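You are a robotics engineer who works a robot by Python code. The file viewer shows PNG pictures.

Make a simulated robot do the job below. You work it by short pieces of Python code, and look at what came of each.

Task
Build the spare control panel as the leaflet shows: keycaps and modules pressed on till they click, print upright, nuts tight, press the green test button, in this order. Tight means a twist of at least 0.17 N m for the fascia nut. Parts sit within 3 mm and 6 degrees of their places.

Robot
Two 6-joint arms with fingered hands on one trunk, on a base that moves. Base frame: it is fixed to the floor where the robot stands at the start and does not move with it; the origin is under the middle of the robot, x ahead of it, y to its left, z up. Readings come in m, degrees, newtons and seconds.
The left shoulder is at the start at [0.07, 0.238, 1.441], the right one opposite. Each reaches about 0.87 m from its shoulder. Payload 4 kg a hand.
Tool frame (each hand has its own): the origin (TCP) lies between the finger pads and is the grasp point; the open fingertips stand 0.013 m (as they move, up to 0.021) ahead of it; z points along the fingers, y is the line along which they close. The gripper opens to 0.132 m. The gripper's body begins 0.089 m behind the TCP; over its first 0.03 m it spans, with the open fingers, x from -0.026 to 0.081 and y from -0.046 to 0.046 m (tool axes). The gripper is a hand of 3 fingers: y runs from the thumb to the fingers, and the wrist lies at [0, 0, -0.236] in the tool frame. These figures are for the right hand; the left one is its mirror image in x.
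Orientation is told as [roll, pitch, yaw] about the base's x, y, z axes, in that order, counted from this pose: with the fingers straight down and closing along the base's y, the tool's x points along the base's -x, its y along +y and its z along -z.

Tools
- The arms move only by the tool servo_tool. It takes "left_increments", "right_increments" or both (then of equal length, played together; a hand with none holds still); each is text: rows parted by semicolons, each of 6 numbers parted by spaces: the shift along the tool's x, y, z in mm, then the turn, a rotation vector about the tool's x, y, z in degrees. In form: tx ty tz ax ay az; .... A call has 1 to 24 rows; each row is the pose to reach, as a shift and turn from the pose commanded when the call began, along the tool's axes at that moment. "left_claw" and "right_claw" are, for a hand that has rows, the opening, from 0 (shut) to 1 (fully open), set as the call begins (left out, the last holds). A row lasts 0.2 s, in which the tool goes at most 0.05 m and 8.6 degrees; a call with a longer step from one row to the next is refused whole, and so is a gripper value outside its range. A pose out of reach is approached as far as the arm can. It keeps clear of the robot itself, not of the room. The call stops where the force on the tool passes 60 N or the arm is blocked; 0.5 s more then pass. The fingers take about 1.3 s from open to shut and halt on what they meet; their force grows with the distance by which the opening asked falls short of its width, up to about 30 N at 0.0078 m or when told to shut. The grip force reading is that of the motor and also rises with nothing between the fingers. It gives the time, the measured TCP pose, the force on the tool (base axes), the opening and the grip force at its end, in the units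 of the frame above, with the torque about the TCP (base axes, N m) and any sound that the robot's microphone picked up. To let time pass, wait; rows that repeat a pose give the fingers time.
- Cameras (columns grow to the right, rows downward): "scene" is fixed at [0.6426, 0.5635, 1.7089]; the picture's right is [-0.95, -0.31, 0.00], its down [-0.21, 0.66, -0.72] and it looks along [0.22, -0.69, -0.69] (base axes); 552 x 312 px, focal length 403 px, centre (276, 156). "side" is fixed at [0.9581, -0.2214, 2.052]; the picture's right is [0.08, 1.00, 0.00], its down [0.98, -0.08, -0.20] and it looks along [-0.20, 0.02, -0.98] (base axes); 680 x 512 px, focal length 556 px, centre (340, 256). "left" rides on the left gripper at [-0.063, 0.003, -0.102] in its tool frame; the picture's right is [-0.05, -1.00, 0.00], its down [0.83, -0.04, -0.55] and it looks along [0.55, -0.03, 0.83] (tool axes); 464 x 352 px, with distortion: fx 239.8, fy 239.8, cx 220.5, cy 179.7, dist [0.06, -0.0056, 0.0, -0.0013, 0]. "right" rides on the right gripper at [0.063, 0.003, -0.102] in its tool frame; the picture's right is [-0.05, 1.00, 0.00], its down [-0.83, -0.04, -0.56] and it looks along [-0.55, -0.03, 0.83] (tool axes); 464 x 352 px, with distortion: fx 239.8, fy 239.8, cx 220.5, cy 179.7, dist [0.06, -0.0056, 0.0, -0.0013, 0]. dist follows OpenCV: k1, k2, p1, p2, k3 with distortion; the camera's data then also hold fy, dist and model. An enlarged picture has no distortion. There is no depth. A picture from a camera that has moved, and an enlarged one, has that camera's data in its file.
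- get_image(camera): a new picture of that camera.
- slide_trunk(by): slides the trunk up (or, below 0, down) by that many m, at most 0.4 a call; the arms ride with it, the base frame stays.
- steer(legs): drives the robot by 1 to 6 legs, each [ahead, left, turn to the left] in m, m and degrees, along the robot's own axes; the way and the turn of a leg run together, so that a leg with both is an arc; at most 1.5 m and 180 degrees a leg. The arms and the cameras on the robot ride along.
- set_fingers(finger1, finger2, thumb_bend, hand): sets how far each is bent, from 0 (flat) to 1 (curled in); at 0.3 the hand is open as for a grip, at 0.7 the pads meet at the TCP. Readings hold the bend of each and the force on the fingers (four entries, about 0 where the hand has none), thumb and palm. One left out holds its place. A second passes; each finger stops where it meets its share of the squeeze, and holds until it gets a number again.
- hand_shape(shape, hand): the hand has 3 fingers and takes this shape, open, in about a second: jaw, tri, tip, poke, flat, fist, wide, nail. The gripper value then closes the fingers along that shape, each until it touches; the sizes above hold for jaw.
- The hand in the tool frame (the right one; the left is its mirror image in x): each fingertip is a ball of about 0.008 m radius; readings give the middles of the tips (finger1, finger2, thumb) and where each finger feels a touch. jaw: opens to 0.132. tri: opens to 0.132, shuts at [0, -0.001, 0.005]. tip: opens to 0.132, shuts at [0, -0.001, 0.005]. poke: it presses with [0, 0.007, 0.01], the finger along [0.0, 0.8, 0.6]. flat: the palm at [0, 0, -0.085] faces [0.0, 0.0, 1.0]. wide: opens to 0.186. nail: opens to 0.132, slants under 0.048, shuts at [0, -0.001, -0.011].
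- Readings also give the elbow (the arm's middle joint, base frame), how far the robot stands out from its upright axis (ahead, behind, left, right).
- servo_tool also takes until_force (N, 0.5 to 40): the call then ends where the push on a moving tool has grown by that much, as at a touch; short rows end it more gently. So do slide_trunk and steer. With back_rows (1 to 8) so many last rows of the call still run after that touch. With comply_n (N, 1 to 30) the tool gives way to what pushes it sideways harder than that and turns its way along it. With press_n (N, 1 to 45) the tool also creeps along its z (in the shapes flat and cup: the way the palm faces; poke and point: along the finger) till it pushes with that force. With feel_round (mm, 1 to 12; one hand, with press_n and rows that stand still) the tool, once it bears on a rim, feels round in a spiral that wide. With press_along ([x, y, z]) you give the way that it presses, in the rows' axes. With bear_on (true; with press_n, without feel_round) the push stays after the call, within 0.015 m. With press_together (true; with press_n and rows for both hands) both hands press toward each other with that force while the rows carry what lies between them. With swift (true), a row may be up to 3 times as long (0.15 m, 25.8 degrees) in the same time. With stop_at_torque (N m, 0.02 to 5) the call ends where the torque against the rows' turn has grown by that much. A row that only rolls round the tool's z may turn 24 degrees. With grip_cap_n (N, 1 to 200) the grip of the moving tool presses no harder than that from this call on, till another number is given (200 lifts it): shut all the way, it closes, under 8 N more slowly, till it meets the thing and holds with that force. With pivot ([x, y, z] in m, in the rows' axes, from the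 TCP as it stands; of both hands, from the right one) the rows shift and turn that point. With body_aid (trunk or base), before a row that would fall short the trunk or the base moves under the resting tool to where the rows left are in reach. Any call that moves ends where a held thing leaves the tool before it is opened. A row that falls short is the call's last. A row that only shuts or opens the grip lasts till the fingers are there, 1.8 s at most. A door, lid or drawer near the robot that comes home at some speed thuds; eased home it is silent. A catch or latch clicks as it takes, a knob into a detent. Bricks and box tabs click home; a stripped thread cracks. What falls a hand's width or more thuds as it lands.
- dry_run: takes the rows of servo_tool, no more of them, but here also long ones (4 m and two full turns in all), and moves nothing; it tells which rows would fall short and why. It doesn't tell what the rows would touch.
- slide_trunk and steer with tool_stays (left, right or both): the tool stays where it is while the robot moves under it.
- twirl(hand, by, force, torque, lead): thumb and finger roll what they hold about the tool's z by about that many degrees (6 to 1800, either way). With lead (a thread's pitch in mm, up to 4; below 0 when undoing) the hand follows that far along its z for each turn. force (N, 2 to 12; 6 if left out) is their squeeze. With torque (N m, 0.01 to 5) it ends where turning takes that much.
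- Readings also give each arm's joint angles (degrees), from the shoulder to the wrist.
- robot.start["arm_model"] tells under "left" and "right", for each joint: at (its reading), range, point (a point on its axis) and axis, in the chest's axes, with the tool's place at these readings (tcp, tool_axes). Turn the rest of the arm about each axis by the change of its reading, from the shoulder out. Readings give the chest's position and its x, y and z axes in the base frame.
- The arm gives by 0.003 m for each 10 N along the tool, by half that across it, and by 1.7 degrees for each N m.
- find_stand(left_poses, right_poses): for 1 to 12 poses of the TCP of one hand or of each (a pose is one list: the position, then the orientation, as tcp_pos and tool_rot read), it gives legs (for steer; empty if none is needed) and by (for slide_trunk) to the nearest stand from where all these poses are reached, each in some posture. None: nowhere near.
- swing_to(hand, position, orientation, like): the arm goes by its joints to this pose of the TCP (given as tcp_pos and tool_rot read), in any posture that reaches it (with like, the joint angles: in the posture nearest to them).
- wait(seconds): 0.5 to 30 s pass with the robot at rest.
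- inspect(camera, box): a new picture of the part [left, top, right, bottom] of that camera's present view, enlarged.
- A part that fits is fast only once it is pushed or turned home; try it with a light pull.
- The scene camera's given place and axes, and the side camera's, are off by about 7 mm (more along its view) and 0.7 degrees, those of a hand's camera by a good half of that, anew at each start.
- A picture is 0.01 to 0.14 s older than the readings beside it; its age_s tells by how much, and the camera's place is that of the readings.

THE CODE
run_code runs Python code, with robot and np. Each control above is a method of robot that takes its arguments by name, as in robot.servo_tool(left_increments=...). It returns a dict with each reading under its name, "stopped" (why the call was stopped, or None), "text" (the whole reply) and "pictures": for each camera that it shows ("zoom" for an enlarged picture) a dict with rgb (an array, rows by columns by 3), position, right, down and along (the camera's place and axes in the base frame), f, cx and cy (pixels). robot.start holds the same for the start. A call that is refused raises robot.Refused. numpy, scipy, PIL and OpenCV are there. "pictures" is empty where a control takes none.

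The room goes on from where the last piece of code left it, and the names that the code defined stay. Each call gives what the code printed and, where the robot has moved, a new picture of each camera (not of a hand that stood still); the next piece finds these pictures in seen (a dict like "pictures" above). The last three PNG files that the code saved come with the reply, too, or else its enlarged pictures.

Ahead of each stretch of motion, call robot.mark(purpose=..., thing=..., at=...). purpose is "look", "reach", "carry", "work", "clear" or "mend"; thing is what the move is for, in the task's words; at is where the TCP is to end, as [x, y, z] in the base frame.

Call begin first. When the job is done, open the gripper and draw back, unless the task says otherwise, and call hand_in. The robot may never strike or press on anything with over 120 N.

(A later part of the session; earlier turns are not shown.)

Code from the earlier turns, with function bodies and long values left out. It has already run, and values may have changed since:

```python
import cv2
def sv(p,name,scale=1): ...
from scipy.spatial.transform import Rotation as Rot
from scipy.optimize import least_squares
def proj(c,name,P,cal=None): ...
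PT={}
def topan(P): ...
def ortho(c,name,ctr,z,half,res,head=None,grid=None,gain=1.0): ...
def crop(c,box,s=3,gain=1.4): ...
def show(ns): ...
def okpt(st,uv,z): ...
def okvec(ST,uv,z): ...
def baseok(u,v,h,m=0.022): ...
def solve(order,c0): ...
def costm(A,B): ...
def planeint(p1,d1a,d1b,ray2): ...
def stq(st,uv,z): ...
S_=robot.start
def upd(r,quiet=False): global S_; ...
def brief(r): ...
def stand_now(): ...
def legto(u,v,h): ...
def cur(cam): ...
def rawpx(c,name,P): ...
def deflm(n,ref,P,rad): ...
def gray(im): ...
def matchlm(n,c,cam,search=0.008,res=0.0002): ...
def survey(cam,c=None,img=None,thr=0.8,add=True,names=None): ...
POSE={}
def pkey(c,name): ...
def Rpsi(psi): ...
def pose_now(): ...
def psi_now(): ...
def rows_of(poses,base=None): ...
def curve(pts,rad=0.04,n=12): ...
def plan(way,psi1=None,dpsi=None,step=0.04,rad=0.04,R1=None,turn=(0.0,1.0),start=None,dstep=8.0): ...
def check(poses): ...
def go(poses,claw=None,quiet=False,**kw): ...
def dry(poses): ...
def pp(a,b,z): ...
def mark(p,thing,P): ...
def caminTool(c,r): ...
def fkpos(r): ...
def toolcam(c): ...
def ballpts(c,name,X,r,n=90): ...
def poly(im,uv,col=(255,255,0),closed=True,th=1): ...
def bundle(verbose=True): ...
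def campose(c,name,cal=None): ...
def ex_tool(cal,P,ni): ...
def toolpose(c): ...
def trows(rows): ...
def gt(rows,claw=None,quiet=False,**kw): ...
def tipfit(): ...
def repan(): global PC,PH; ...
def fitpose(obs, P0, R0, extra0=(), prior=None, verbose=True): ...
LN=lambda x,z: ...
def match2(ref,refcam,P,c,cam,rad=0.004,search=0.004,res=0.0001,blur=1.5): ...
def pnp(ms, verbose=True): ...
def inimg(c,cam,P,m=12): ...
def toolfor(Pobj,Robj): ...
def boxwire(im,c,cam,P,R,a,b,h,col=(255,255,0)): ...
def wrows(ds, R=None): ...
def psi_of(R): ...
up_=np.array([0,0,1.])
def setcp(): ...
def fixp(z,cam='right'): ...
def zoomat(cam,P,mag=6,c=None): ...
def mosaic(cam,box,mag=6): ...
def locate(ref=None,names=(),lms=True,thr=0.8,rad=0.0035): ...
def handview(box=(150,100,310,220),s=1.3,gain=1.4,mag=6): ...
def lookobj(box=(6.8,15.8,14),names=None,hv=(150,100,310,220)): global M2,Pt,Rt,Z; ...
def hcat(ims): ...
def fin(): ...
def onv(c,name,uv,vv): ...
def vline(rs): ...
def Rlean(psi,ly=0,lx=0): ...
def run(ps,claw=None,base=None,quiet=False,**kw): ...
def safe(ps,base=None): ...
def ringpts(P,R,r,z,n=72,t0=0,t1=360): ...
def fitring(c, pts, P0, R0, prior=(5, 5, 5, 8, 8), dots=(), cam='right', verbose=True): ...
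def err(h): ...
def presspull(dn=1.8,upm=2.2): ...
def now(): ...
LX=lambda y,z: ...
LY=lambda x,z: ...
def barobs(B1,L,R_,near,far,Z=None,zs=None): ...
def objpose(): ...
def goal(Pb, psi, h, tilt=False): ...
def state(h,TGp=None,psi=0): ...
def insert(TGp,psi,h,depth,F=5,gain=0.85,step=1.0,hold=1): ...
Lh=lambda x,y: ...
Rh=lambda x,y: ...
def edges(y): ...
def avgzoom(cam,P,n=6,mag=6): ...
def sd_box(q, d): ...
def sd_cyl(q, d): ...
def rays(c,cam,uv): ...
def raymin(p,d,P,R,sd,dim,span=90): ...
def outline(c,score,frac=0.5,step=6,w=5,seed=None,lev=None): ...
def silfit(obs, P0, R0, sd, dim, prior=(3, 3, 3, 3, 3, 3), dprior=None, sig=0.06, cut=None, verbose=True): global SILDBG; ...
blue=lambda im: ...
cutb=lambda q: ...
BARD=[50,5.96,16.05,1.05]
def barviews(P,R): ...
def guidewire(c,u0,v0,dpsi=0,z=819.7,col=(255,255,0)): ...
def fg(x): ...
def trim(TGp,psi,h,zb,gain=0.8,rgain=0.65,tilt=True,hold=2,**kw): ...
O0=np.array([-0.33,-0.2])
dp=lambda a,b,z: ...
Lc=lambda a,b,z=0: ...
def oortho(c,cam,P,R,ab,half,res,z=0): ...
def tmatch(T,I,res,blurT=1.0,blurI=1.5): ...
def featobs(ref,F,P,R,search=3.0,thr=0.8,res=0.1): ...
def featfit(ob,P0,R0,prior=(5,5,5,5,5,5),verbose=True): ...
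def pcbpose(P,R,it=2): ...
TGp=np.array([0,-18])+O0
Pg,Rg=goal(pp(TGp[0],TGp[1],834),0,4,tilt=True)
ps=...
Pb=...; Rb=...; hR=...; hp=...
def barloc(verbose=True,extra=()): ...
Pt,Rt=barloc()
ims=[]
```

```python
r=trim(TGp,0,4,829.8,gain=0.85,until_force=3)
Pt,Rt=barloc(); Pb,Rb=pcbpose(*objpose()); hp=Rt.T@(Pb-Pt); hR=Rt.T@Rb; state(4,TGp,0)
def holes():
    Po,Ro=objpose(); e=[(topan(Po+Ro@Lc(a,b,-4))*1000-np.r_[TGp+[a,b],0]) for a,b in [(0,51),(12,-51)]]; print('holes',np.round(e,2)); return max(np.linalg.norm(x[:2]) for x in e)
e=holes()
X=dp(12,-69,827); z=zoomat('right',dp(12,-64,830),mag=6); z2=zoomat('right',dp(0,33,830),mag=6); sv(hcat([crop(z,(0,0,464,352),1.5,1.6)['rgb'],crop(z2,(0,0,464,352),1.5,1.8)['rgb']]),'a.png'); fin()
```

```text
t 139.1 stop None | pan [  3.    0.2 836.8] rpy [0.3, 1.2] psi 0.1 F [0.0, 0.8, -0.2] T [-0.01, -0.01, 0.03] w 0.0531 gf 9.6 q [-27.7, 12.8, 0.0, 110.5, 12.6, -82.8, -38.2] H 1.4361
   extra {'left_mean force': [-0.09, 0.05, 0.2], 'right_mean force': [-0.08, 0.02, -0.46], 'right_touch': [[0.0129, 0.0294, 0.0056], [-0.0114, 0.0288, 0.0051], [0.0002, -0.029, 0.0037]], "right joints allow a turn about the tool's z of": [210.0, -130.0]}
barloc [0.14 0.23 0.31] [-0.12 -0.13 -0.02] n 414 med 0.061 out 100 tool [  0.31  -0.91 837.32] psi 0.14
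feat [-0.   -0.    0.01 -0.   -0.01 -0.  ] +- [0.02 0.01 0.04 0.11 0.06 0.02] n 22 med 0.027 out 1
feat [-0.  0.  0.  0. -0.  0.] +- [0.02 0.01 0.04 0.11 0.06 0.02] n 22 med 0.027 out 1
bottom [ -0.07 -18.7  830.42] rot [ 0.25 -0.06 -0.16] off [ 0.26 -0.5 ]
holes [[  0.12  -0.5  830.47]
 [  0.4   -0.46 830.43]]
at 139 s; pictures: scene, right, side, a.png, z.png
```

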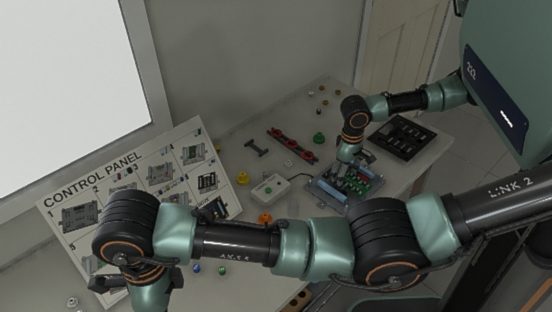

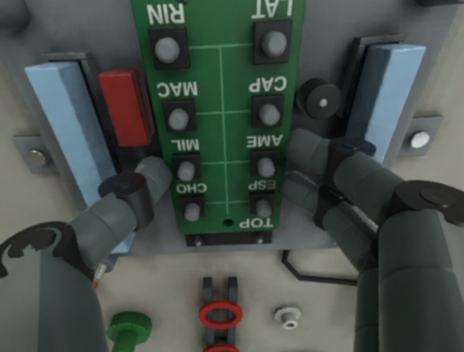

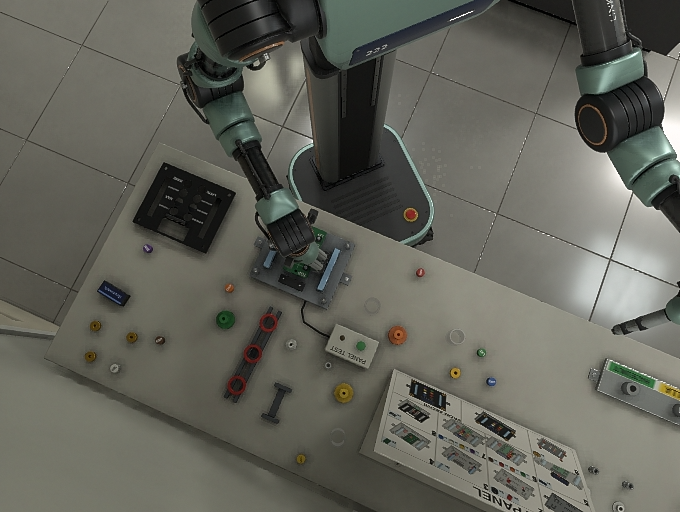

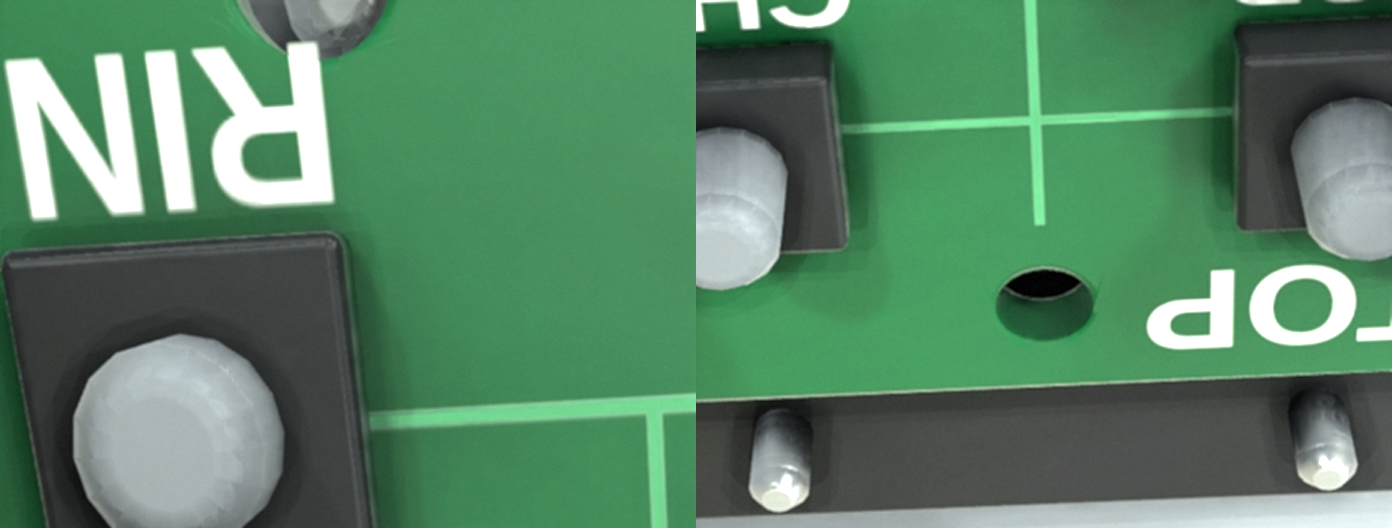

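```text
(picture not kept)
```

```python
rows=[(-0.2,0.35,-0.5,-0.08)]+[(-0.2,0.35,-z,-0.08) for z in np.arange(1.5,14.6,1.0)]
r=gt(wrows(rows),until_force=5)
Pt,Rt=barloc(); Pb,Rb=pcbpose(*objpose()); hp=Rt.T@(Pb-Pt); hR=Rt.T@Rb; state(4,TGp,0); e=holes(); print(hp*1000,S_['right_finger forces'])
z=zoomat('right',dp(12,-64,822),mag=6); z2=zoomat('right',dp(0,33,822),mag=6); sv(hcat([crop(z,(0,0,464,352),1.5,1.6)['rgb'],crop(z2,(0,0,464,352),1.5,1.8)['rgb']]),'a.png'); fin()
```

```text
t 142.6 stop stopped in row 15 (right hand): the force on the tool changed by as much as was asked; the commanded pose now lies on the row's line, as far along as the tool got | pan [  3.2   0.3 827.3] rpy [0.4, 1.2] psi 0.1 F [1.9, 0.5, 0.6] T [0.02, -0.07, -0.07] w 0.0531 gf 8.9 q [-27.4, 12.5, 0.0, 108.4, 12.4, -80.9, -38.8] H 1.4361
   extra {'right_touch': [[0.0122, 0.029, 0.0063], [-0.0118, 0.0301, 0.0072], [-0.0007, -0.0296, 0.0038]], "right joints allow a turn about the tool's z of": [210.0, -130.0], 'stopped in row 15 (right hand)': "the force on the tool changed by as much as was asked; the commanded pose now lies on the row's line, as far along as the tool got"}
barloc [ 1.24  0.02 -1.17] [-0.11  0.05  0.05] n 395 med 0.048 out 82 tool [  0.96  -0.08 826.73] psi 0.11
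feat [-0.01  0.14  0.25  0.04 -0.58  0.12] +- [0.02 0.01 0.04 0.11 0.06 0.02] n 22 med 0.026 out 1
feat [ 0.    0.   -0.    0.02  0.01  0.01] +- [0.02 0.01 0.04 0.11 0.06 0.02] n 22 med 0.027 out 1
bottom [  0.39 -17.82 819.57] rot [-0.06 -0.7  -0.  ] off [0.72 0.38]
holes [[  0.72   0.38 820.19]
 [  0.72   0.39 818.93]]
[17.7213  0.5761  3.4981] [4.6, 5.6, 0.0, 0.0, 8.3, 0.0]
at 143 s; pictures: scene, right, side, a.png, z.png
```

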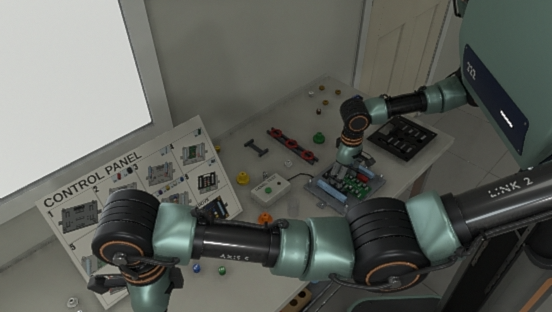

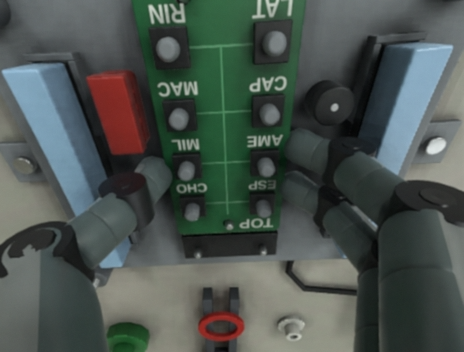

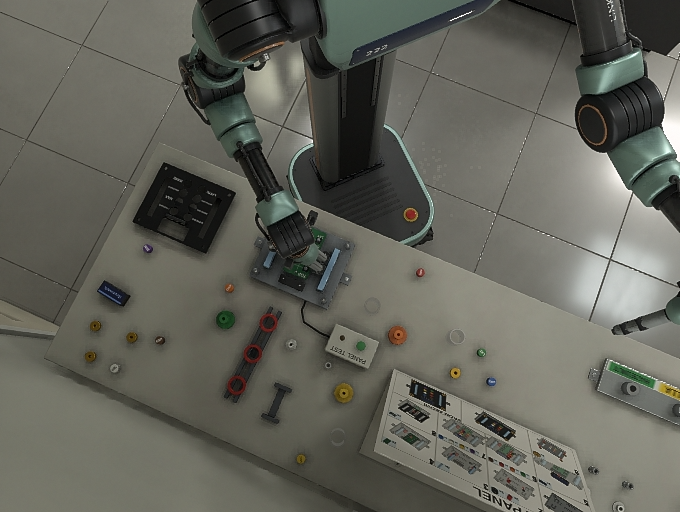

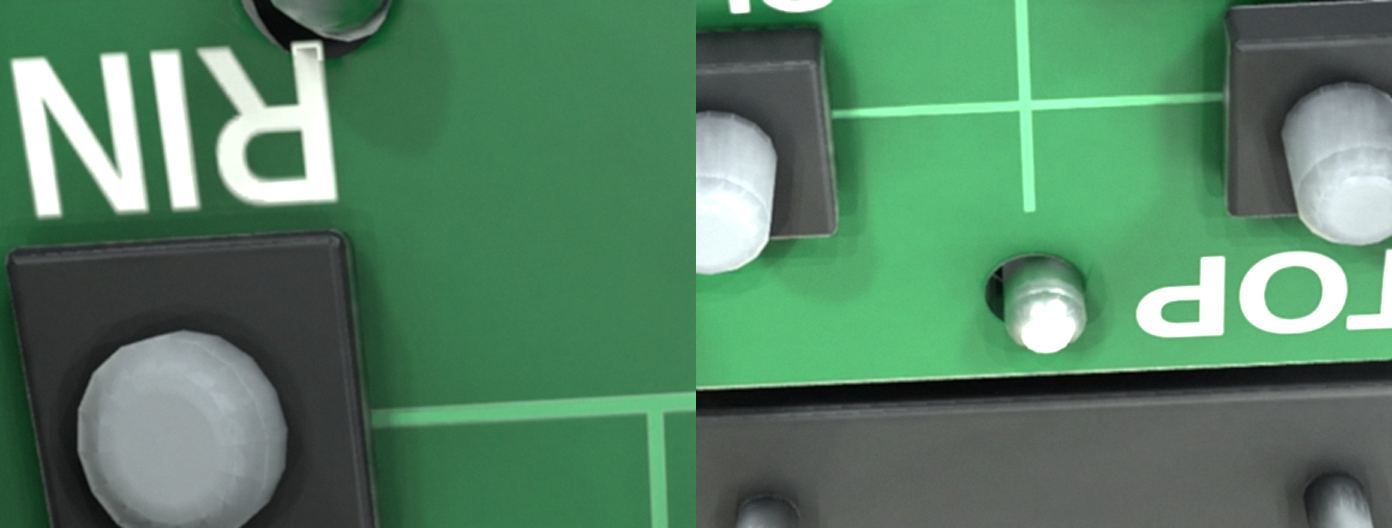

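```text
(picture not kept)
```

```python
mark('work','circuit board',Pt-up_*0.002)
r=gt(wrows([(-0.4,-0.2,-z) for z in np.arange(1,7.1,1.0)]),until_force=16)
Pt,Rt=barloc(); Pb,Rb=pcbpose(*objpose()); hp=Rt.T@(Pb-Pt); hR=Rt.T@Rb; state(4,TGp,0); e=holes(); print(hp*1000,S_['right_finger forces'])
```

```text
t 144.7 stop stopped in row 7 (right hand): the force on the tool changed by as much as was asked; the commanded pose now lies on the row's line, as far along as the tool got | pan [  1.8  -0.9 826.9] rpy [0.4, 1.2] psi 0.1 F [0.1, -0.5, 1.9] T [0.05, -0.06, 0.01] w 0.0531 gf 8.8 q [-27.3, 12.2, 0.0, 108.3, 12.2, -81.0, -38.8] H 1.436
   extra {'right_touch': [[0.0115, 0.029, 0.0052], [-0.0132, 0.0319, 0.0083], [0.0, -0.0293, 0.0041]], "right joints allow a turn about the tool's z of": [210.0, -130.0], 'stopped in row 7 (right hand)': "the force on the tool changed by as much as was asked; the commanded pose now lies on the row's line, as far along as the tool got"}
barloc [22.61  0.14 -3.04] [-0.65 -9.08 -5.61] n 261 med 0.025 out 48 tool [ -4.5   -0.01 830.58] psi -0.08
feat [ 0.01 -0.58 -0.12 -0.15 -0.06 -0.03] +- [0.02 0.01 0.04 0.11 0.06 0.02] n 22 med 0.026 out 1
feat [ 0.    0.   -0.    0.02  0.   -0.  ] +- [0.02 0.01 0.04 0.11 0.06 0.02] n 22 med 0.026 out 1
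bottom [ -3.23 -17.74 823.64] rot [10.65 -0.83  0.08] off [-2.9   0.46]
holes [[ -2.9    0.45 824.38]
 [ -3.11   0.43 825.12]]
[17.7395 -0.0075  3.374 ] [4.1, 7.4, 0.0, 0.0, 8.8, 0.0]
at 145 s; pictures: scene, side, z.png
```

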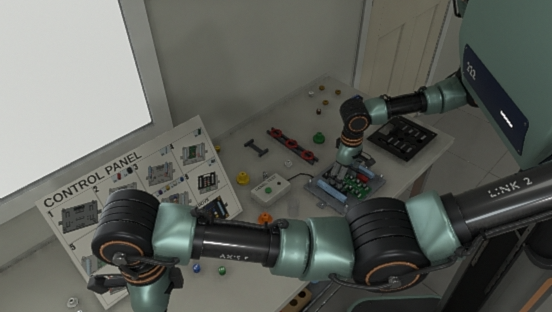

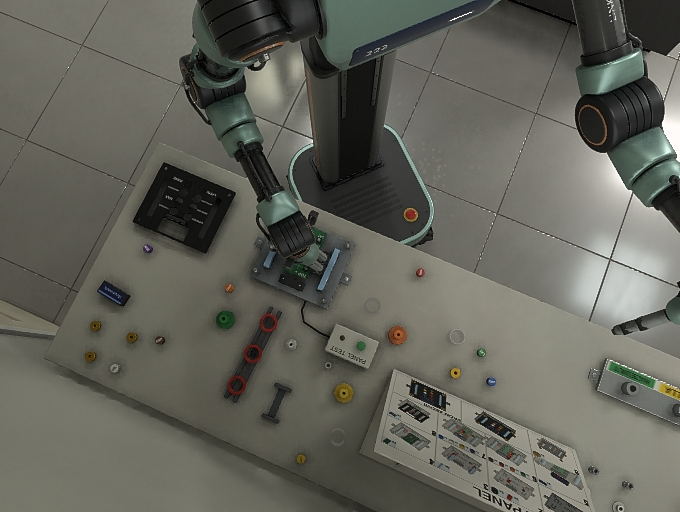

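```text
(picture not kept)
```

```python
def barloc(verbose=True,extra=()):
    c=setcp(); key=pkey(c,'right'); ob=[]
    for sg in (1,-1):
        Pc=dp(66*sg,0,837)
        for vv in (-42,-20,10,42):
            X=dp(66*sg,vv,832); z=zoomat('right',X,c=c,mag=5)
            if z is None or not inimg(z,'right',X): continue
            sd_=proj(z,'right',dp(66*sg,vv,836))
            if not inimg(z,'right',dp(66*sg,vv,836),3) or blue(z['rgb'].astype(float))[int(sd_[1]),int(sd_[0])]<22: continue
            uv=outline(z,lambda im:100*(im[...,2]-im[...,0])/(im.sum(-1)/3+25),step=8,seed=sd_)
            if len(uv): ob.append((z,uv,Pc))
    def g(x):
        POSE[key]=x*1e-3; r=[]
        for z,uv,Pc in ob: r.append(raymin(*rays(z,'right',uv),Pc,Rpsi(0),sd_box,np.array(BARD))[0]/0.1)
        for z,X,uv,s,_ in extra: r.append((proj(z,'right',X)-uv)/z['f']*np.linalg.norm(X-z['position'])*1000/s)
        return np.concatenate(r)
    x=np.zeros(6); PR=np.r_[[1.0]*3,[np.radians(.1)*1e3]*3]*0.5
    for fs in (10,5,3,2,1.5,1,1,1):
        r=g(x); J=np.stack([(g(x+e*1e-2)-r)/1e-2 for e in np.eye(6)],1); w=1/(1+(r/fs)**2)**2
        x=x-np.linalg.solve(J.T@(J*w[:,None])+np.diag(1/PR**2),J.T@(w*r)+x/PR**2)
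    e=g(x)*0.1; fin()
    P,R=toolpose(c)
    if verbose: print('barloc',np.round(x[:3],2),np.round(np.degrees(x[3:]/1e3),2),'n',len(e),'med %.3f out %d'%(np.median(np.abs(e)),(np.abs(e)>.3).sum()),'tool',np.round(topan(P)*1000,2),'psi %.2f'%psi_of(R))
    return P,R
Pt,Rt=barloc(); Pb,Rb=pcbpose(*objpose()); hp=Rt.T@(Pb-Pt); hR=Rt.T@Rb; state(4,TGp,0); e=holes()
zc=zoomat('scene',pp(0,-40,820)); uv=proj(zc,'scene',pp(0,-40,820)); sv(crop(zc,(uv[0]-110,uv[1]-80,uv[0]+110,uv[1]+80),6,1.8),'b.png')
sv(handview((130,110,390,280),s=1,gain=1.7,mag=6),'a.png'); fin()
```

```text
barloc [ 0.1  -0.72 -0.36] [0.01 0.   0.  ] n 269 med 0.034 out 95 tool [ -0.37  -0.63 825.97] psi 0.11
feat [ 0.   -0.   -0.   -0.    0.01  0.  ] +- [0.01 0.01 0.04 0.11 0.06 0.02] n 22 med 0.026 out 1
feat [ 0.  0. -0. -0.  0.  0.] +- [0.01 0.01 0.04 0.11 0.06 0.02] n 22 med 0.026 out 1
bottom [ -0.35 -18.39 818.96] rot [-0.04 -0.68 -0.03] off [-0.02 -0.19]
holes [[ -0.05  -0.19 819.57]
 [  0.    -0.18 818.34]]
at 145 s; pictures: b.png, a.png, z.png
```

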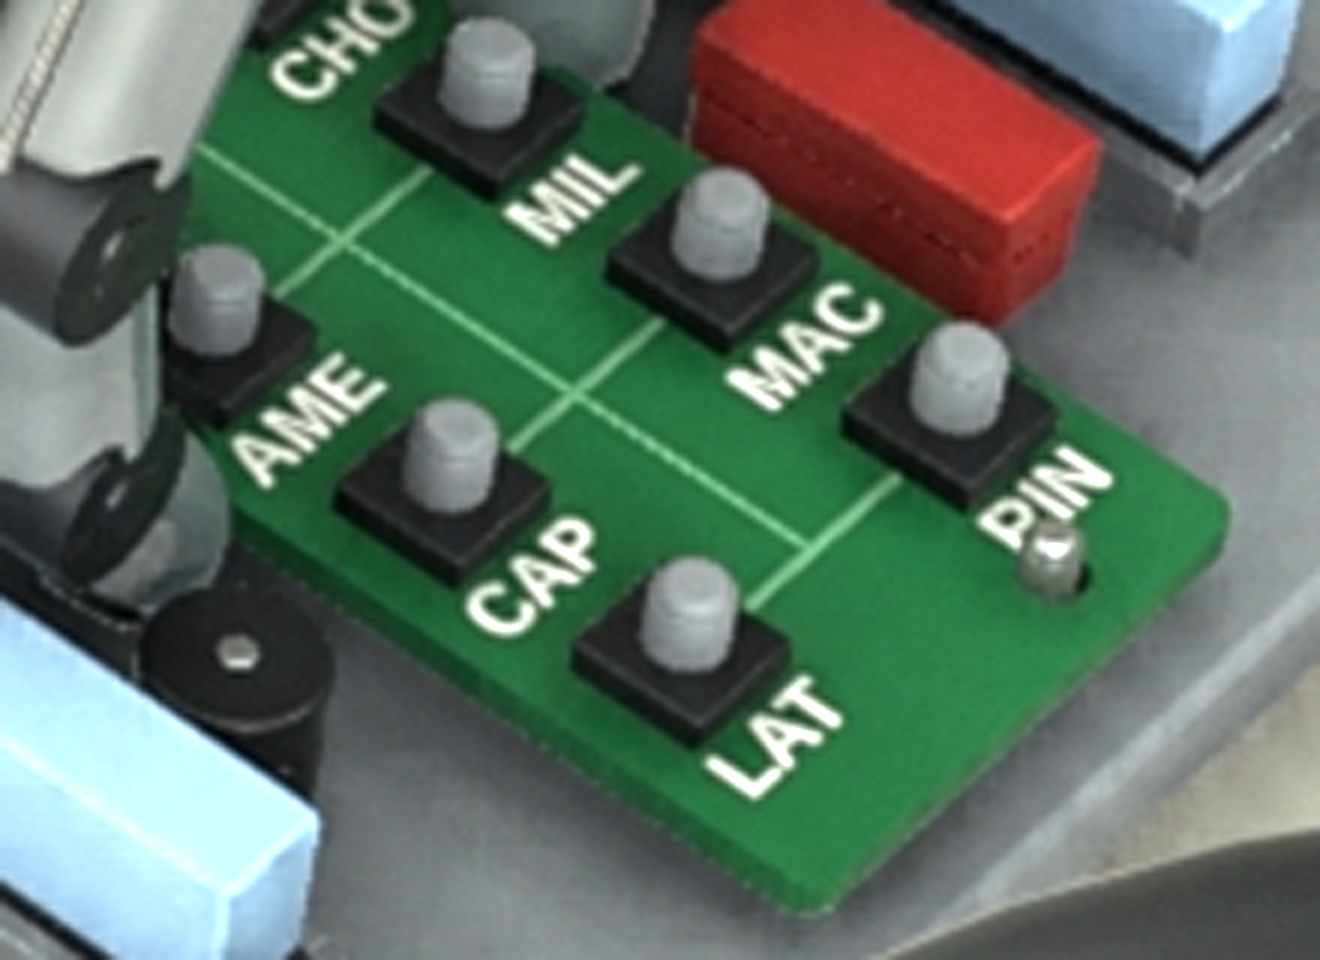

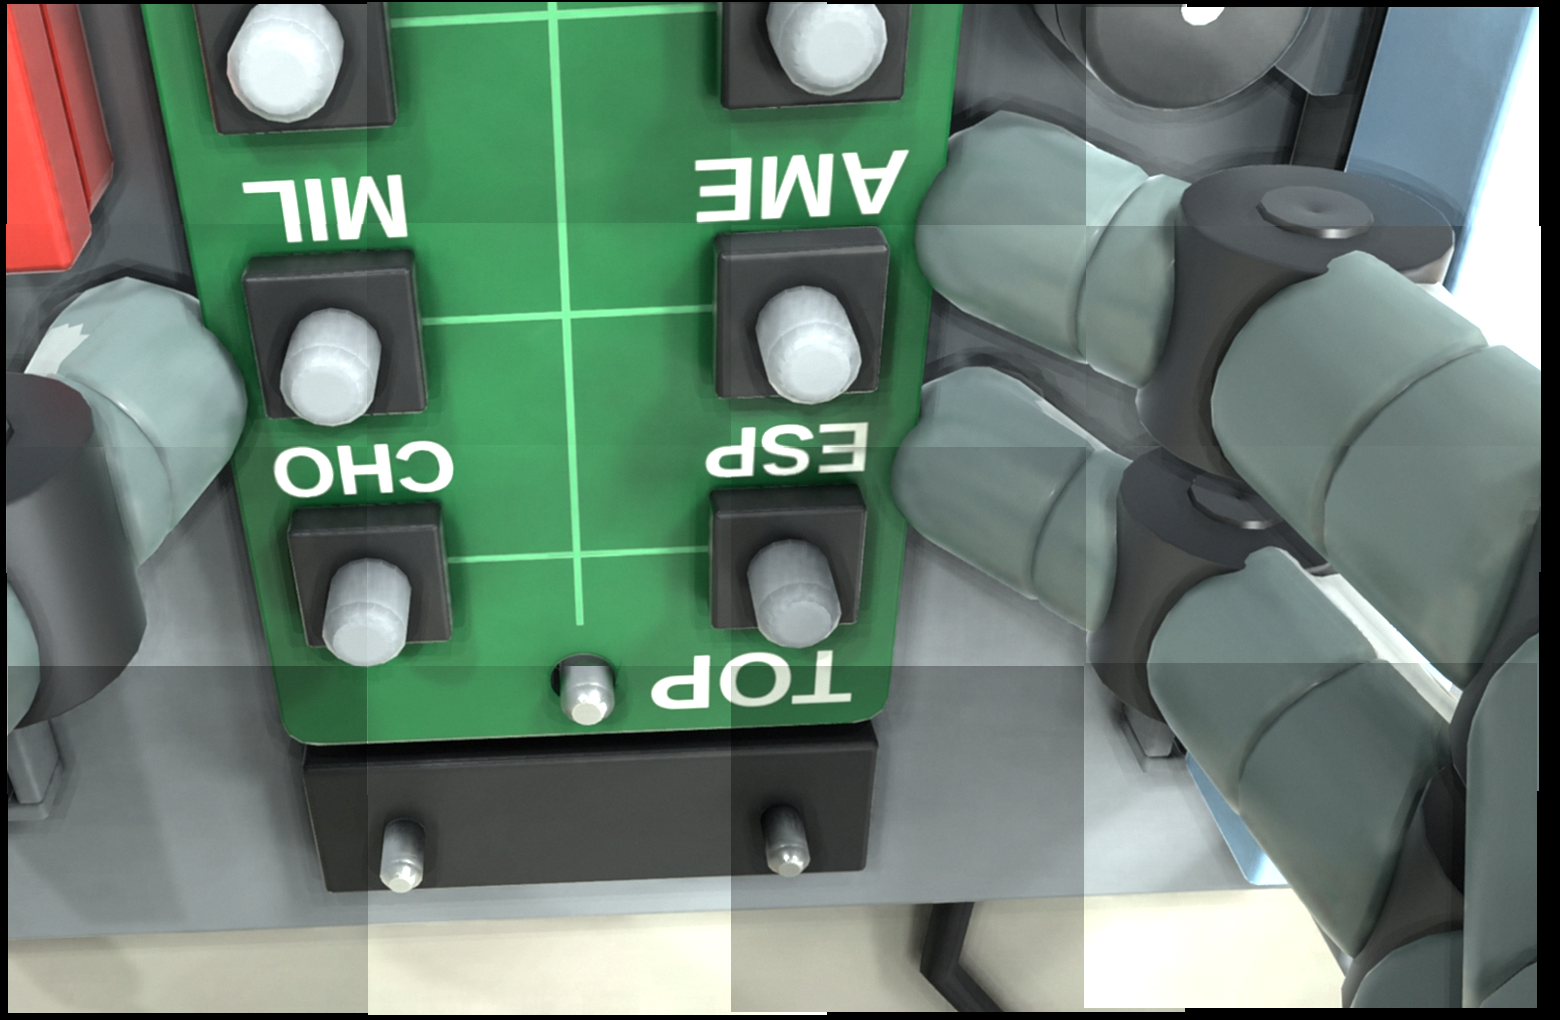

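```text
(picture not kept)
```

```python
mark('clear','circuit board',Pt+up_*0.024)
r=gt(wrows([(0,0,0.3),(0,0,0.5),(0,0,5),(0,0,15),(0,0,24),(0,0,24)]),claw=0.485)
Pt,Rt=barloc()
Pb,Rb=pcbpose(dp(0,-18,822.5),Rpsi(0)); print(np.round(topan(Pb)*1000,2),Rot.from_matrix(Rpsi(0).T@Rb).as_rotvec(degrees=True))
sv(handview((130,100,330,240),s=1,gain=1.7,mag=6),'a.png'); fin()
```

```text
t 146.8 stop None | pan [  3.   -0.1 849.2] rpy [0.3, 1.2] psi 0.0 F [-0.1, -0.7, -0.8] T [0.0, -0.02, 0.05] w 0.0644 gf 0.1 q [-28.4, 13.8, 0.0, 113.1, 13.3, -84.5, -37.2] H 1.4361
   extra {"right joints allow a turn about the tool's z of": [210.0, -130.0]}
barloc [ 1.81  0.16 -0.24] [-0.01  0.04  0.02] n 271 med 0.054 out 106 tool [  0.61  -0.64 848.66] psi 0.15
feat [ 0.32 -0.03  0.45 -0.02 -0.03 -0.03] +- [0.01 0.01 0.04 0.12 0.07 0.02] n 22 med 0.020 out 0
feat [-0.    0.    0.01 -0.03 -0.02 -0.  ] +- [0.01 0.01 0.04 0.12 0.07 0.02] n 22 med 0.023 out 0
[ -0.3  -18.52 822.03] [-0.0499 -0.049  -0.0351]
at 147 s; pictures: scene, right, side, a.png, z.png
```

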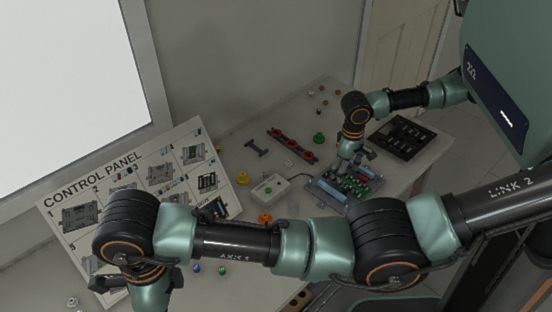

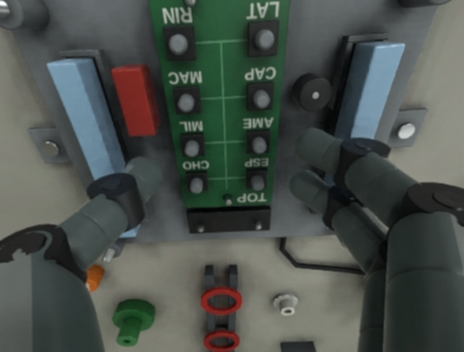

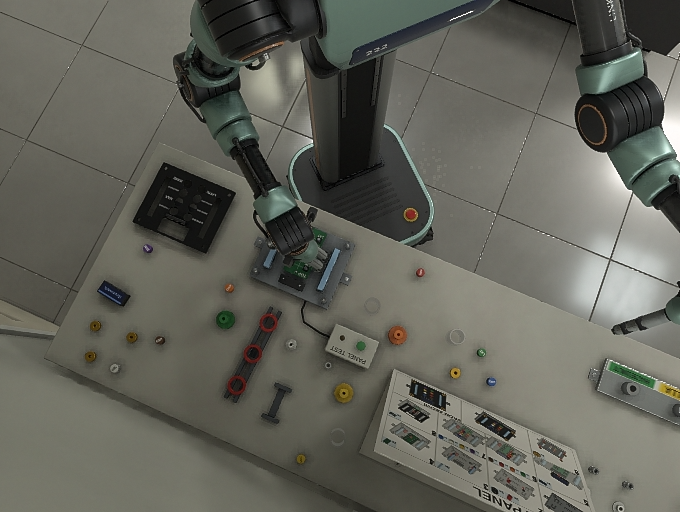

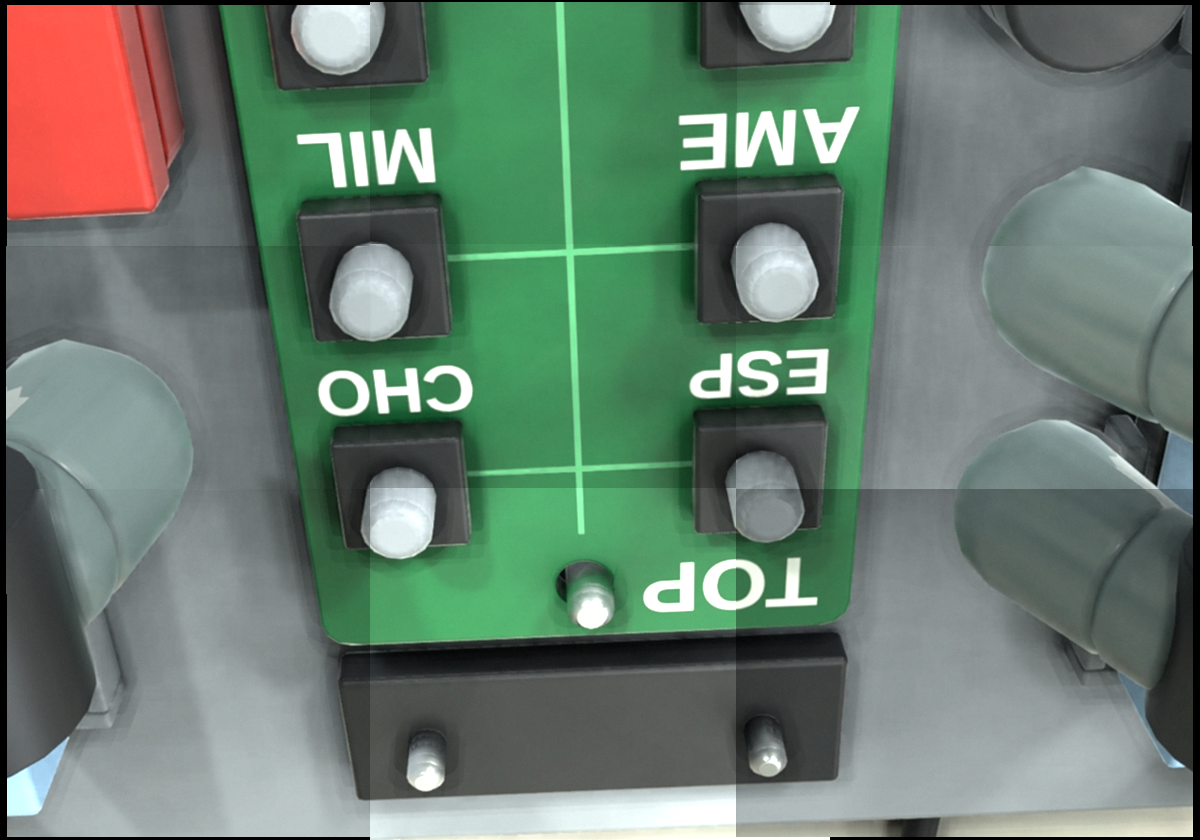

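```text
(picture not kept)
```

```python
Rg=Rpsi(0.0); P1=dp(17.0,-4,848.5)
mark('work','circuit board',dp(17,-4,834.5))
r=run([(Pt+(P1-Pt)*0.6,Rg),(P1,Rg),(P1,Rg)],claw=0.15)
Pt,Rt=barloc(); print(S_['right_fingertips'])
print('tips',[np.round(topan(Pt+Rt@np.array(t))*1000,1) for t in S_['right_fingertips']])
```

```text
t 147.9 stop None | pan [ 18.6  -2.4 847.9] rpy [-0.1, 0.4] psi -0.4 F [0.2, 0.1, -0.4] T [0.05, -0.01, 0.03] w 0.0274 gf 8.5 q [-31.2, 15.2, 0.0, 114.2, 13.2, -82.4, -35.8] H 1.4361
   extra {"right joints allow a turn about the tool's z of": [200.0, -130.0]}
barloc [ 0.62 -0.61 -0.02] [-0.    0.02 -0.01] n 246 med 0.027 out 64 tool [ 16.04  -4.24 846.72] psi -0.46
[[0.0122, 0.0208, 0.0043], [-0.0118, 0.0215, 0.0046], [0.0001, -0.02, 0.0033]]
tips [array([ -4.9, -16.3, 842.5]), array([ -5.4,   7.7, 842.1]), array([ 36. ,  -4.5, 843.4])]
at 148 s; pictures: scene, right, side, z.png
```

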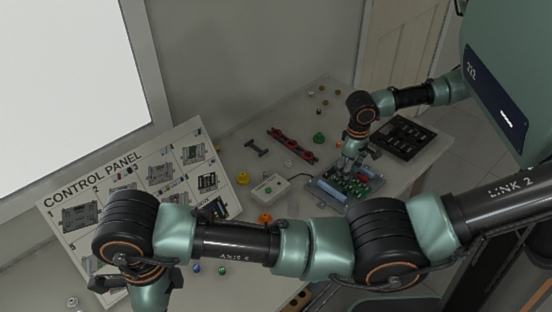

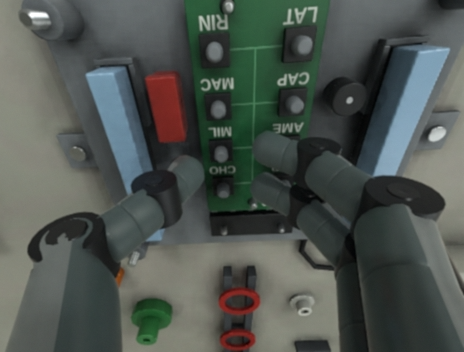

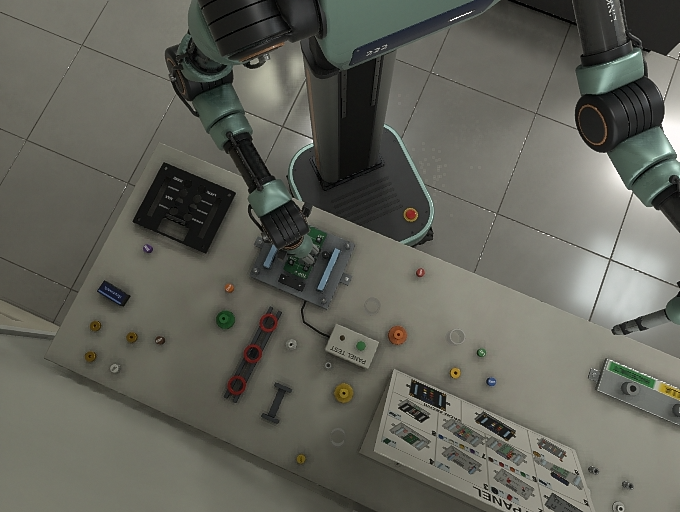

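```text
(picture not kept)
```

```python
r=gt(wrows([(0.8,0,-z) for z in [1,4,7,9.5,11,12.5,14,15.5,17,18.5,20,21.5]]),until_force=14)
Pt,Rt=barloc(); print(S_['right_finger forces'])
print('tips',[np.round(topan(Pt+Rt@np.array(t))*1000,1) for t in S_['right_fingertips']])
Pb,Rb=pcbpose(dp(0,-18,822),Rpsi(0)); print(np.round(topan(Pb)*1000,2),Rot.from_matrix(Rpsi(0).T@Rb).as_rotvec(degrees=True))
```

```text
t 150.9 stop stopped in row 12 (right hand): the force on the tool changed by as much as was asked; the commanded pose now lies on the row's line, as far along as the tool got | pan [ 18.5  -3.8 836.8] rpy [0.7, 0.3] psi -0.3 F [-0.6, -2.1, 7.2] T [0.05, -0.04, 0.0] w 0.0191 gf 0.0 q [-31.0, 14.8, 0.0, 112.0, 13.4, -79.9, -36.6] H 1.4356
   extra {'right_touch': [[0.0106, 0.0157, 0.0151], [-0.0119, 0.0178, 0.0151], None], "right joints allow a turn about the tool's z of": [210.0, -130.0], 'stopped in row 12 (right hand)': "the force on the tool changed by as much as was asked; the commanded pose now lies on the row's line, as far along as the tool got"}
barloc [ 0.71  0.65 -1.03] [-0.07 -0.04  0.04] n 278 med 0.060 out 66 tool [ 16.22  -4.78 836.49] psi -0.40
[3.5, 3.6, 0.0, 0.1, 0.0, 0.0]
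tips [array([ -0.6, -16.3, 830.5]), array([ -2.2,   6.9, 831.3]), array([ 35.7,  -4.8, 832. ])]
feat [ 0.53 -0.56 -0.99 -0.14 -0.14  0.07] +- [0.02 0.01 0.04 0.14 0.06 0.02] n 15 med 0.021 out 0
feat [ 0.   -0.01 -0.02  0.02  0.01  0.01] +- [0.02 0.01 0.04 0.14 0.06 0.02] n 15 med 0.019 out 0
[  0.24 -18.74 823.  ] [-0.1175 -0.1243  0.0719]
at 151 s; pictures: scene, right, side, z.png
```

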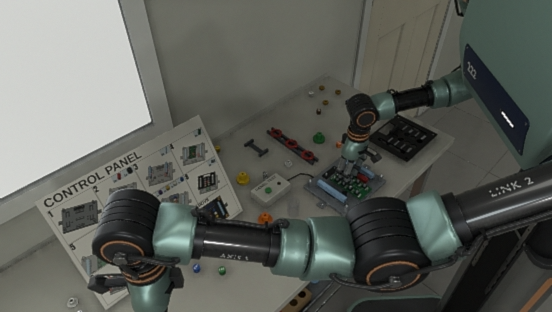

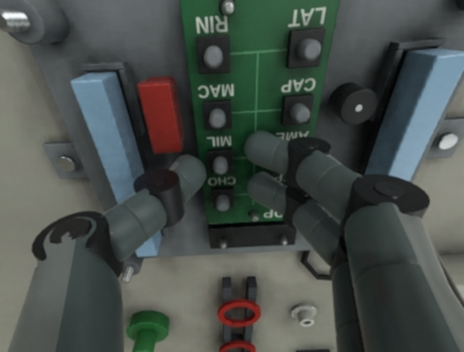

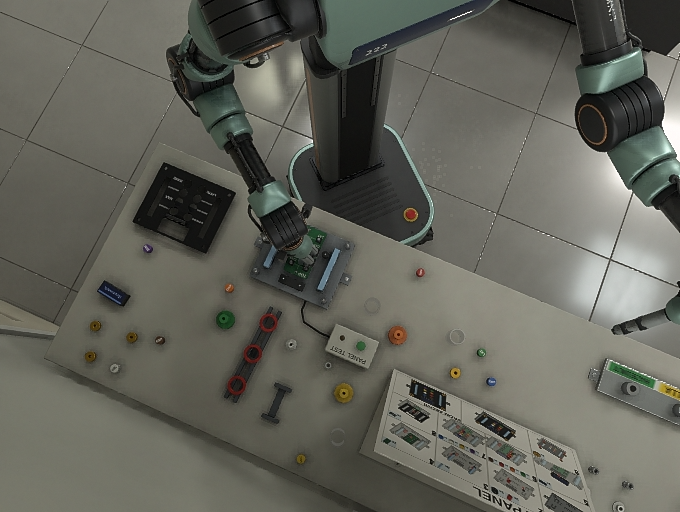

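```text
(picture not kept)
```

```python
show(['dFL','dFR','dNL','dNR','dbFL','dbFR','dbNL','dbNR','Ldisp1','Ldisp2','dspL','dspR','ESP','AME','CAP','LAT','CHO','MIL','MAC','RIN'])
zd=avgzoom('side',pp(358,239,818),3)
a=ortho(zd,'side',pp(358,239,818),0.818,(0.05,0.035),0.0001,grid=0.01,gain=1.8)
zc=zoomat('scene',pp(358,239,812)); uv=proj(zc,'scene',pp(358,239,812)); b=crop(zc,(uv[0]-80,uv[1]-60,uv[0]+80,uv[1]+60),5,1.8)
sv(hcat([a,b['rgb']]),'a.png')
KN=['ESP','AME','CAP','LAT','CHO','MIL','MAC','RIN']; KZ={}; ims=[]
for n in KN:
    KZ[n]=avgzoom('side',PT[n],3); ims.append(ortho(KZ[n],'side',PT[n],PT[n][2],0.014,0.00007,gain=1.5))
sv(np.vstack([hcat(ims[:4]),hcat(ims[4:])]),'b.png'); fin()
```

```text
dFL [328.6 257.5 816.6]
dFR [393.  249.5 816.8]
dNL [324.5 228.9 817.9]
dNR [388.6 220.6 818. ]
dbFL [-30.1  67.1 818. ]
dbFR [ 29.1  67.5 818.5]
dbNL [-29.7  47.9 818.3]
dbNR [ 29.   48.2 818.4]
Ldisp1 [348.  241.2 818.2]
Ldisp2 [370.1 238.2 818.2]
dspL [-20.2  57.6 824.8]
dspR [ 19.8  57.7 824.9]
ESP [215.  291.1 816.5]
AME [-254.6  -83.8  823.8]
CAP [124.6 125.  816.9]
LAT [-448.3   32.7  818.2]
CHO [-489.5   83.3  818.8]
MIL [276.5 384.1 815.9]
MAC [-174.5  393.2  817. ]
RIN [336.1 116.5 816.3]
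frame diff 0.8008875229779412
frame diff 0.7992685355392157
frame diff 0.7986691942401961
frame diff 0.7994935278799019
frame diff 0.8005658318014706
frame diff 0.7989391850490196
frame diff 0.8004988128063726
frame diff 0.7984834558823529
frame diff 0.7984432444852941
at 151 s; pictures: a.png, b.png, z.png
```

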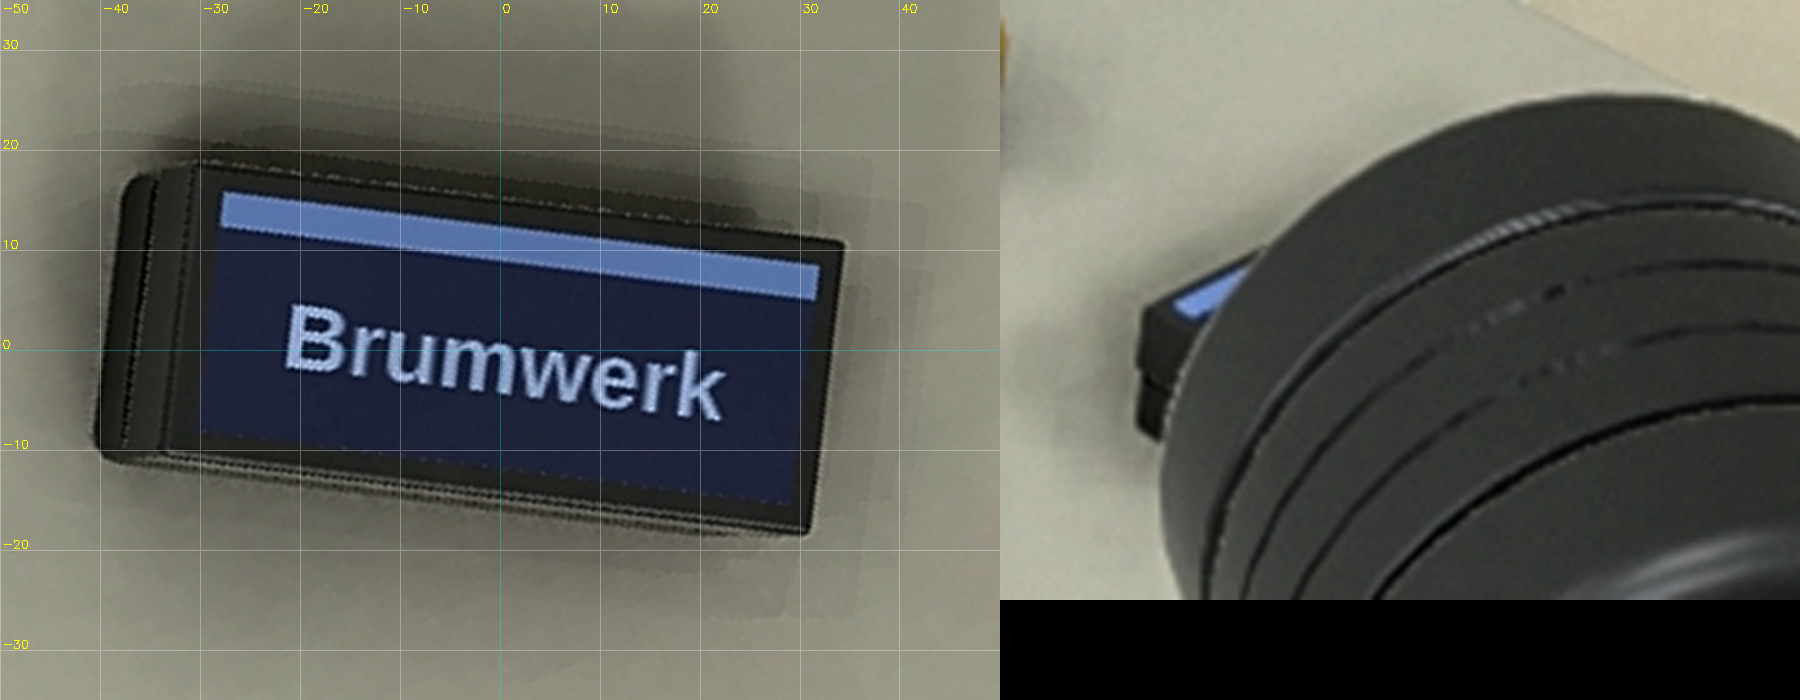

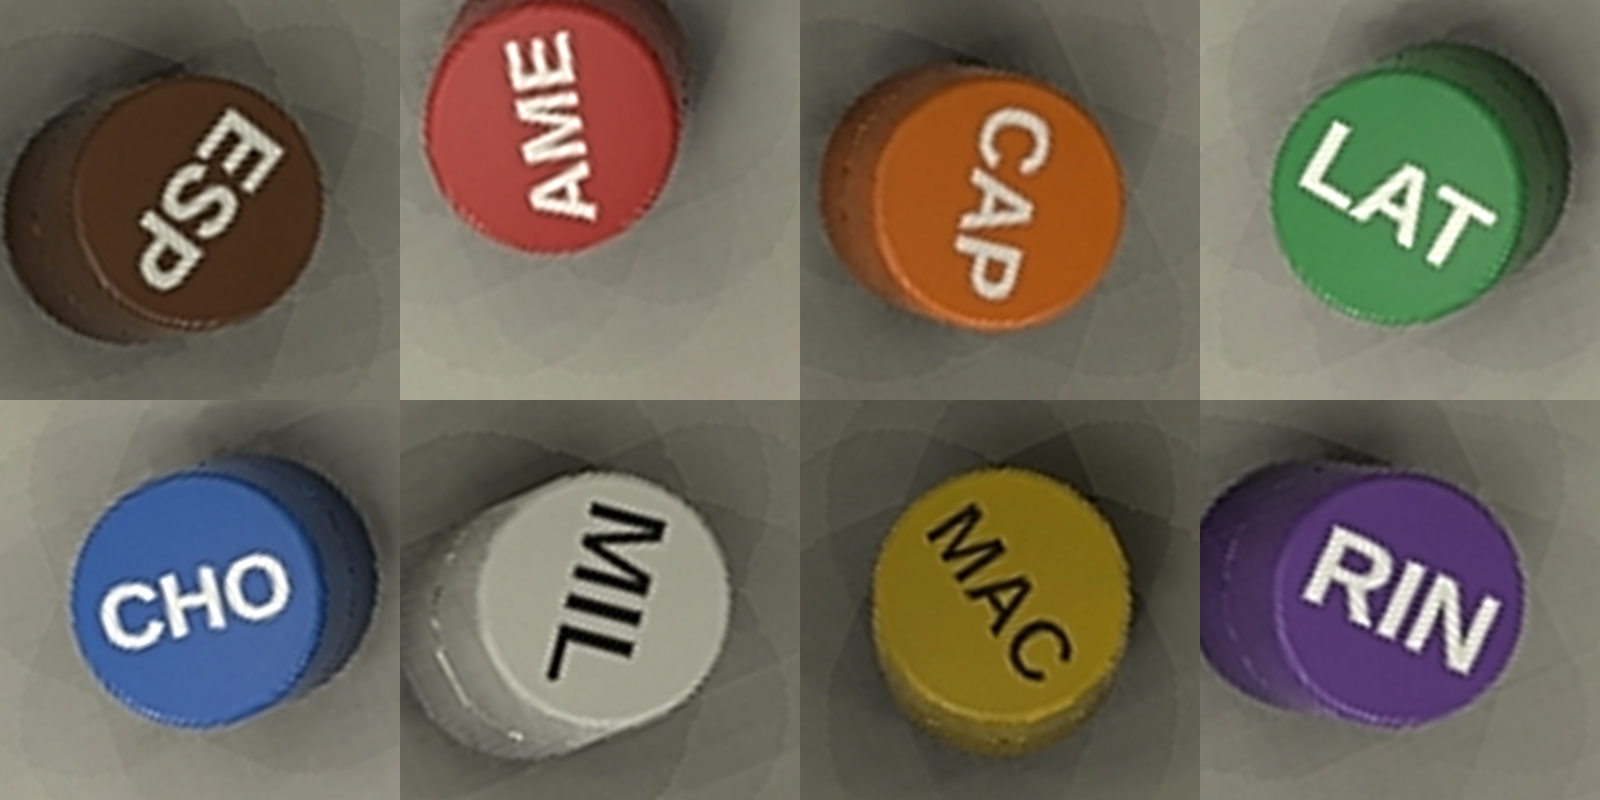

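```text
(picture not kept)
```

```python
DSPref=(zd,'side',pp(358.7,239.17,818),Rpsi(-7.0))
DSPF=[((-19,-1),3.5),((-11,-2),3.5),((-3,-2),3.5),((5,-2),3.5),((12,-2),3.5),((19,-1),3.5),((-29,10.2),3.0),((29,10.2),3.0)]
def dsppose(P,R,it=2,s0=3.0,prior=(5,5,5,2,2,5)):
    for k in range(it): P,R=featfit(featobs(DSPref,DSPF,P,R,search=s0 if k==0 else 1.0),P,R,prior=prior)
    fin(); return P,R
# reference for later: panel with board, seen from here
Pd,Rd=DSPref[2],DSPref[3]
P0,R0=Pt-up_*0.002,Rt
Hv=Pd+up_*0.028
ps=plan([P0+up_*0.04,pp(340,228,872),Hv],R1=Rpsi(-7.3),dpsi=-7,start=(P0,R0),turn=(0.15,0.85),rad=0.03); ps+=[ps[-1]]
print([tuple(int(x) for x in np.round(topan(p[0])*1000)) for p in ps])
if safe(ps,base=(P0,R0)):
    mark('clear','circuit board',ps[0][0])
    r=run(ps[:1],base=(P0,R0),quiet=True)
    mark('reach','display',Hv)
    r=run(ps[1:],base=ps[0],claw=0.59)
    Pt,Rt=locate(); Pd,Rd=dsppose(Pd,Rd,prior=(5,5,5,.3,.3,5)); print(np.round(topan(Pd)*1000,2),Rot.from_matrix(Rt.T@Rd).as_rotvec(degrees=True),Rt.T@(Pd-Pt)*1000)
    M=mosaic('right',[120,70,330,200],6); im=crop(M,(0,0,1260,780),1,2.2); boxwire(im['rgb'],im,'right',Pd,Rd,14.5,32.5,17); sv(im,'a.png'); fin()
```

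```text
[(17, -4, 854), (39, 12, 874), (70, 34, 874), (101, 56, 874), (132, 79, 874), (163, 101, 873), (194, 123, 873), (225, 146, 873), (256, 168, 873), (287, 190, 872), (318, 212, 872), (348, 232, 860), (359, 239, 846), (359, 239, 846)]
rows 14 ik err 0.0002 qmin [-64.  16.   0.  54.  14. -83. -80.] qmax [-31.  83.   0. 118.  98. -26. -18.] qend [-33.  62.   0.  54.  90. -48. -80.]
t 154.6 stop None | pan [242.8 156.6 872.2] rpy [-0.4, 0.3] psi -5.4 F [0.4, 0.3, -0.3] T [0.01, -0.02, 0.02] w 0.0771 gf 0.0 q [-67.3, 86.8, 0.0, 94.5, 76.3, -23.7, -25.7] H 1.4354
   extra {'right hand out of reach, approached as far as the arm can': 'row 8 (row 8: joint 1 at its end (1 is at the shoulder); short by 0.019 m and 0.0 degrees)', "right joints allow a turn about the tool's z of": [190.0, -140.0]}
pnp [ 0.07 -0.2  -0.52] [0.08 0.01 0.03] LRIN(0.0,0.1) LCAP(0.1,-0.0) LESP(-0.1,-0.1)
tool [240.62 156.03 870.76] psi -5.32 reading [242.8 156.6 872.2]
feat [ 0.05  0.07 -0.22  0.    0.01  0.11] +- [0.53 0.26 0.47 0.27 0.28 0.37] n 3 med 0.002 out 0
feat [-0.14 -0.07  0.11  0.03  0.   -0.03] +- [0.53 0.26 0.47 0.28 0.28 0.37] n 3 med 0.006 out 0
[358.71 239.26 818.11] [-0.3287 -0.3388  1.7627] [ -94.1391 -109.5446   52.7454]
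at 155 s; pictures: scene, right, side, a.png, z.png
```

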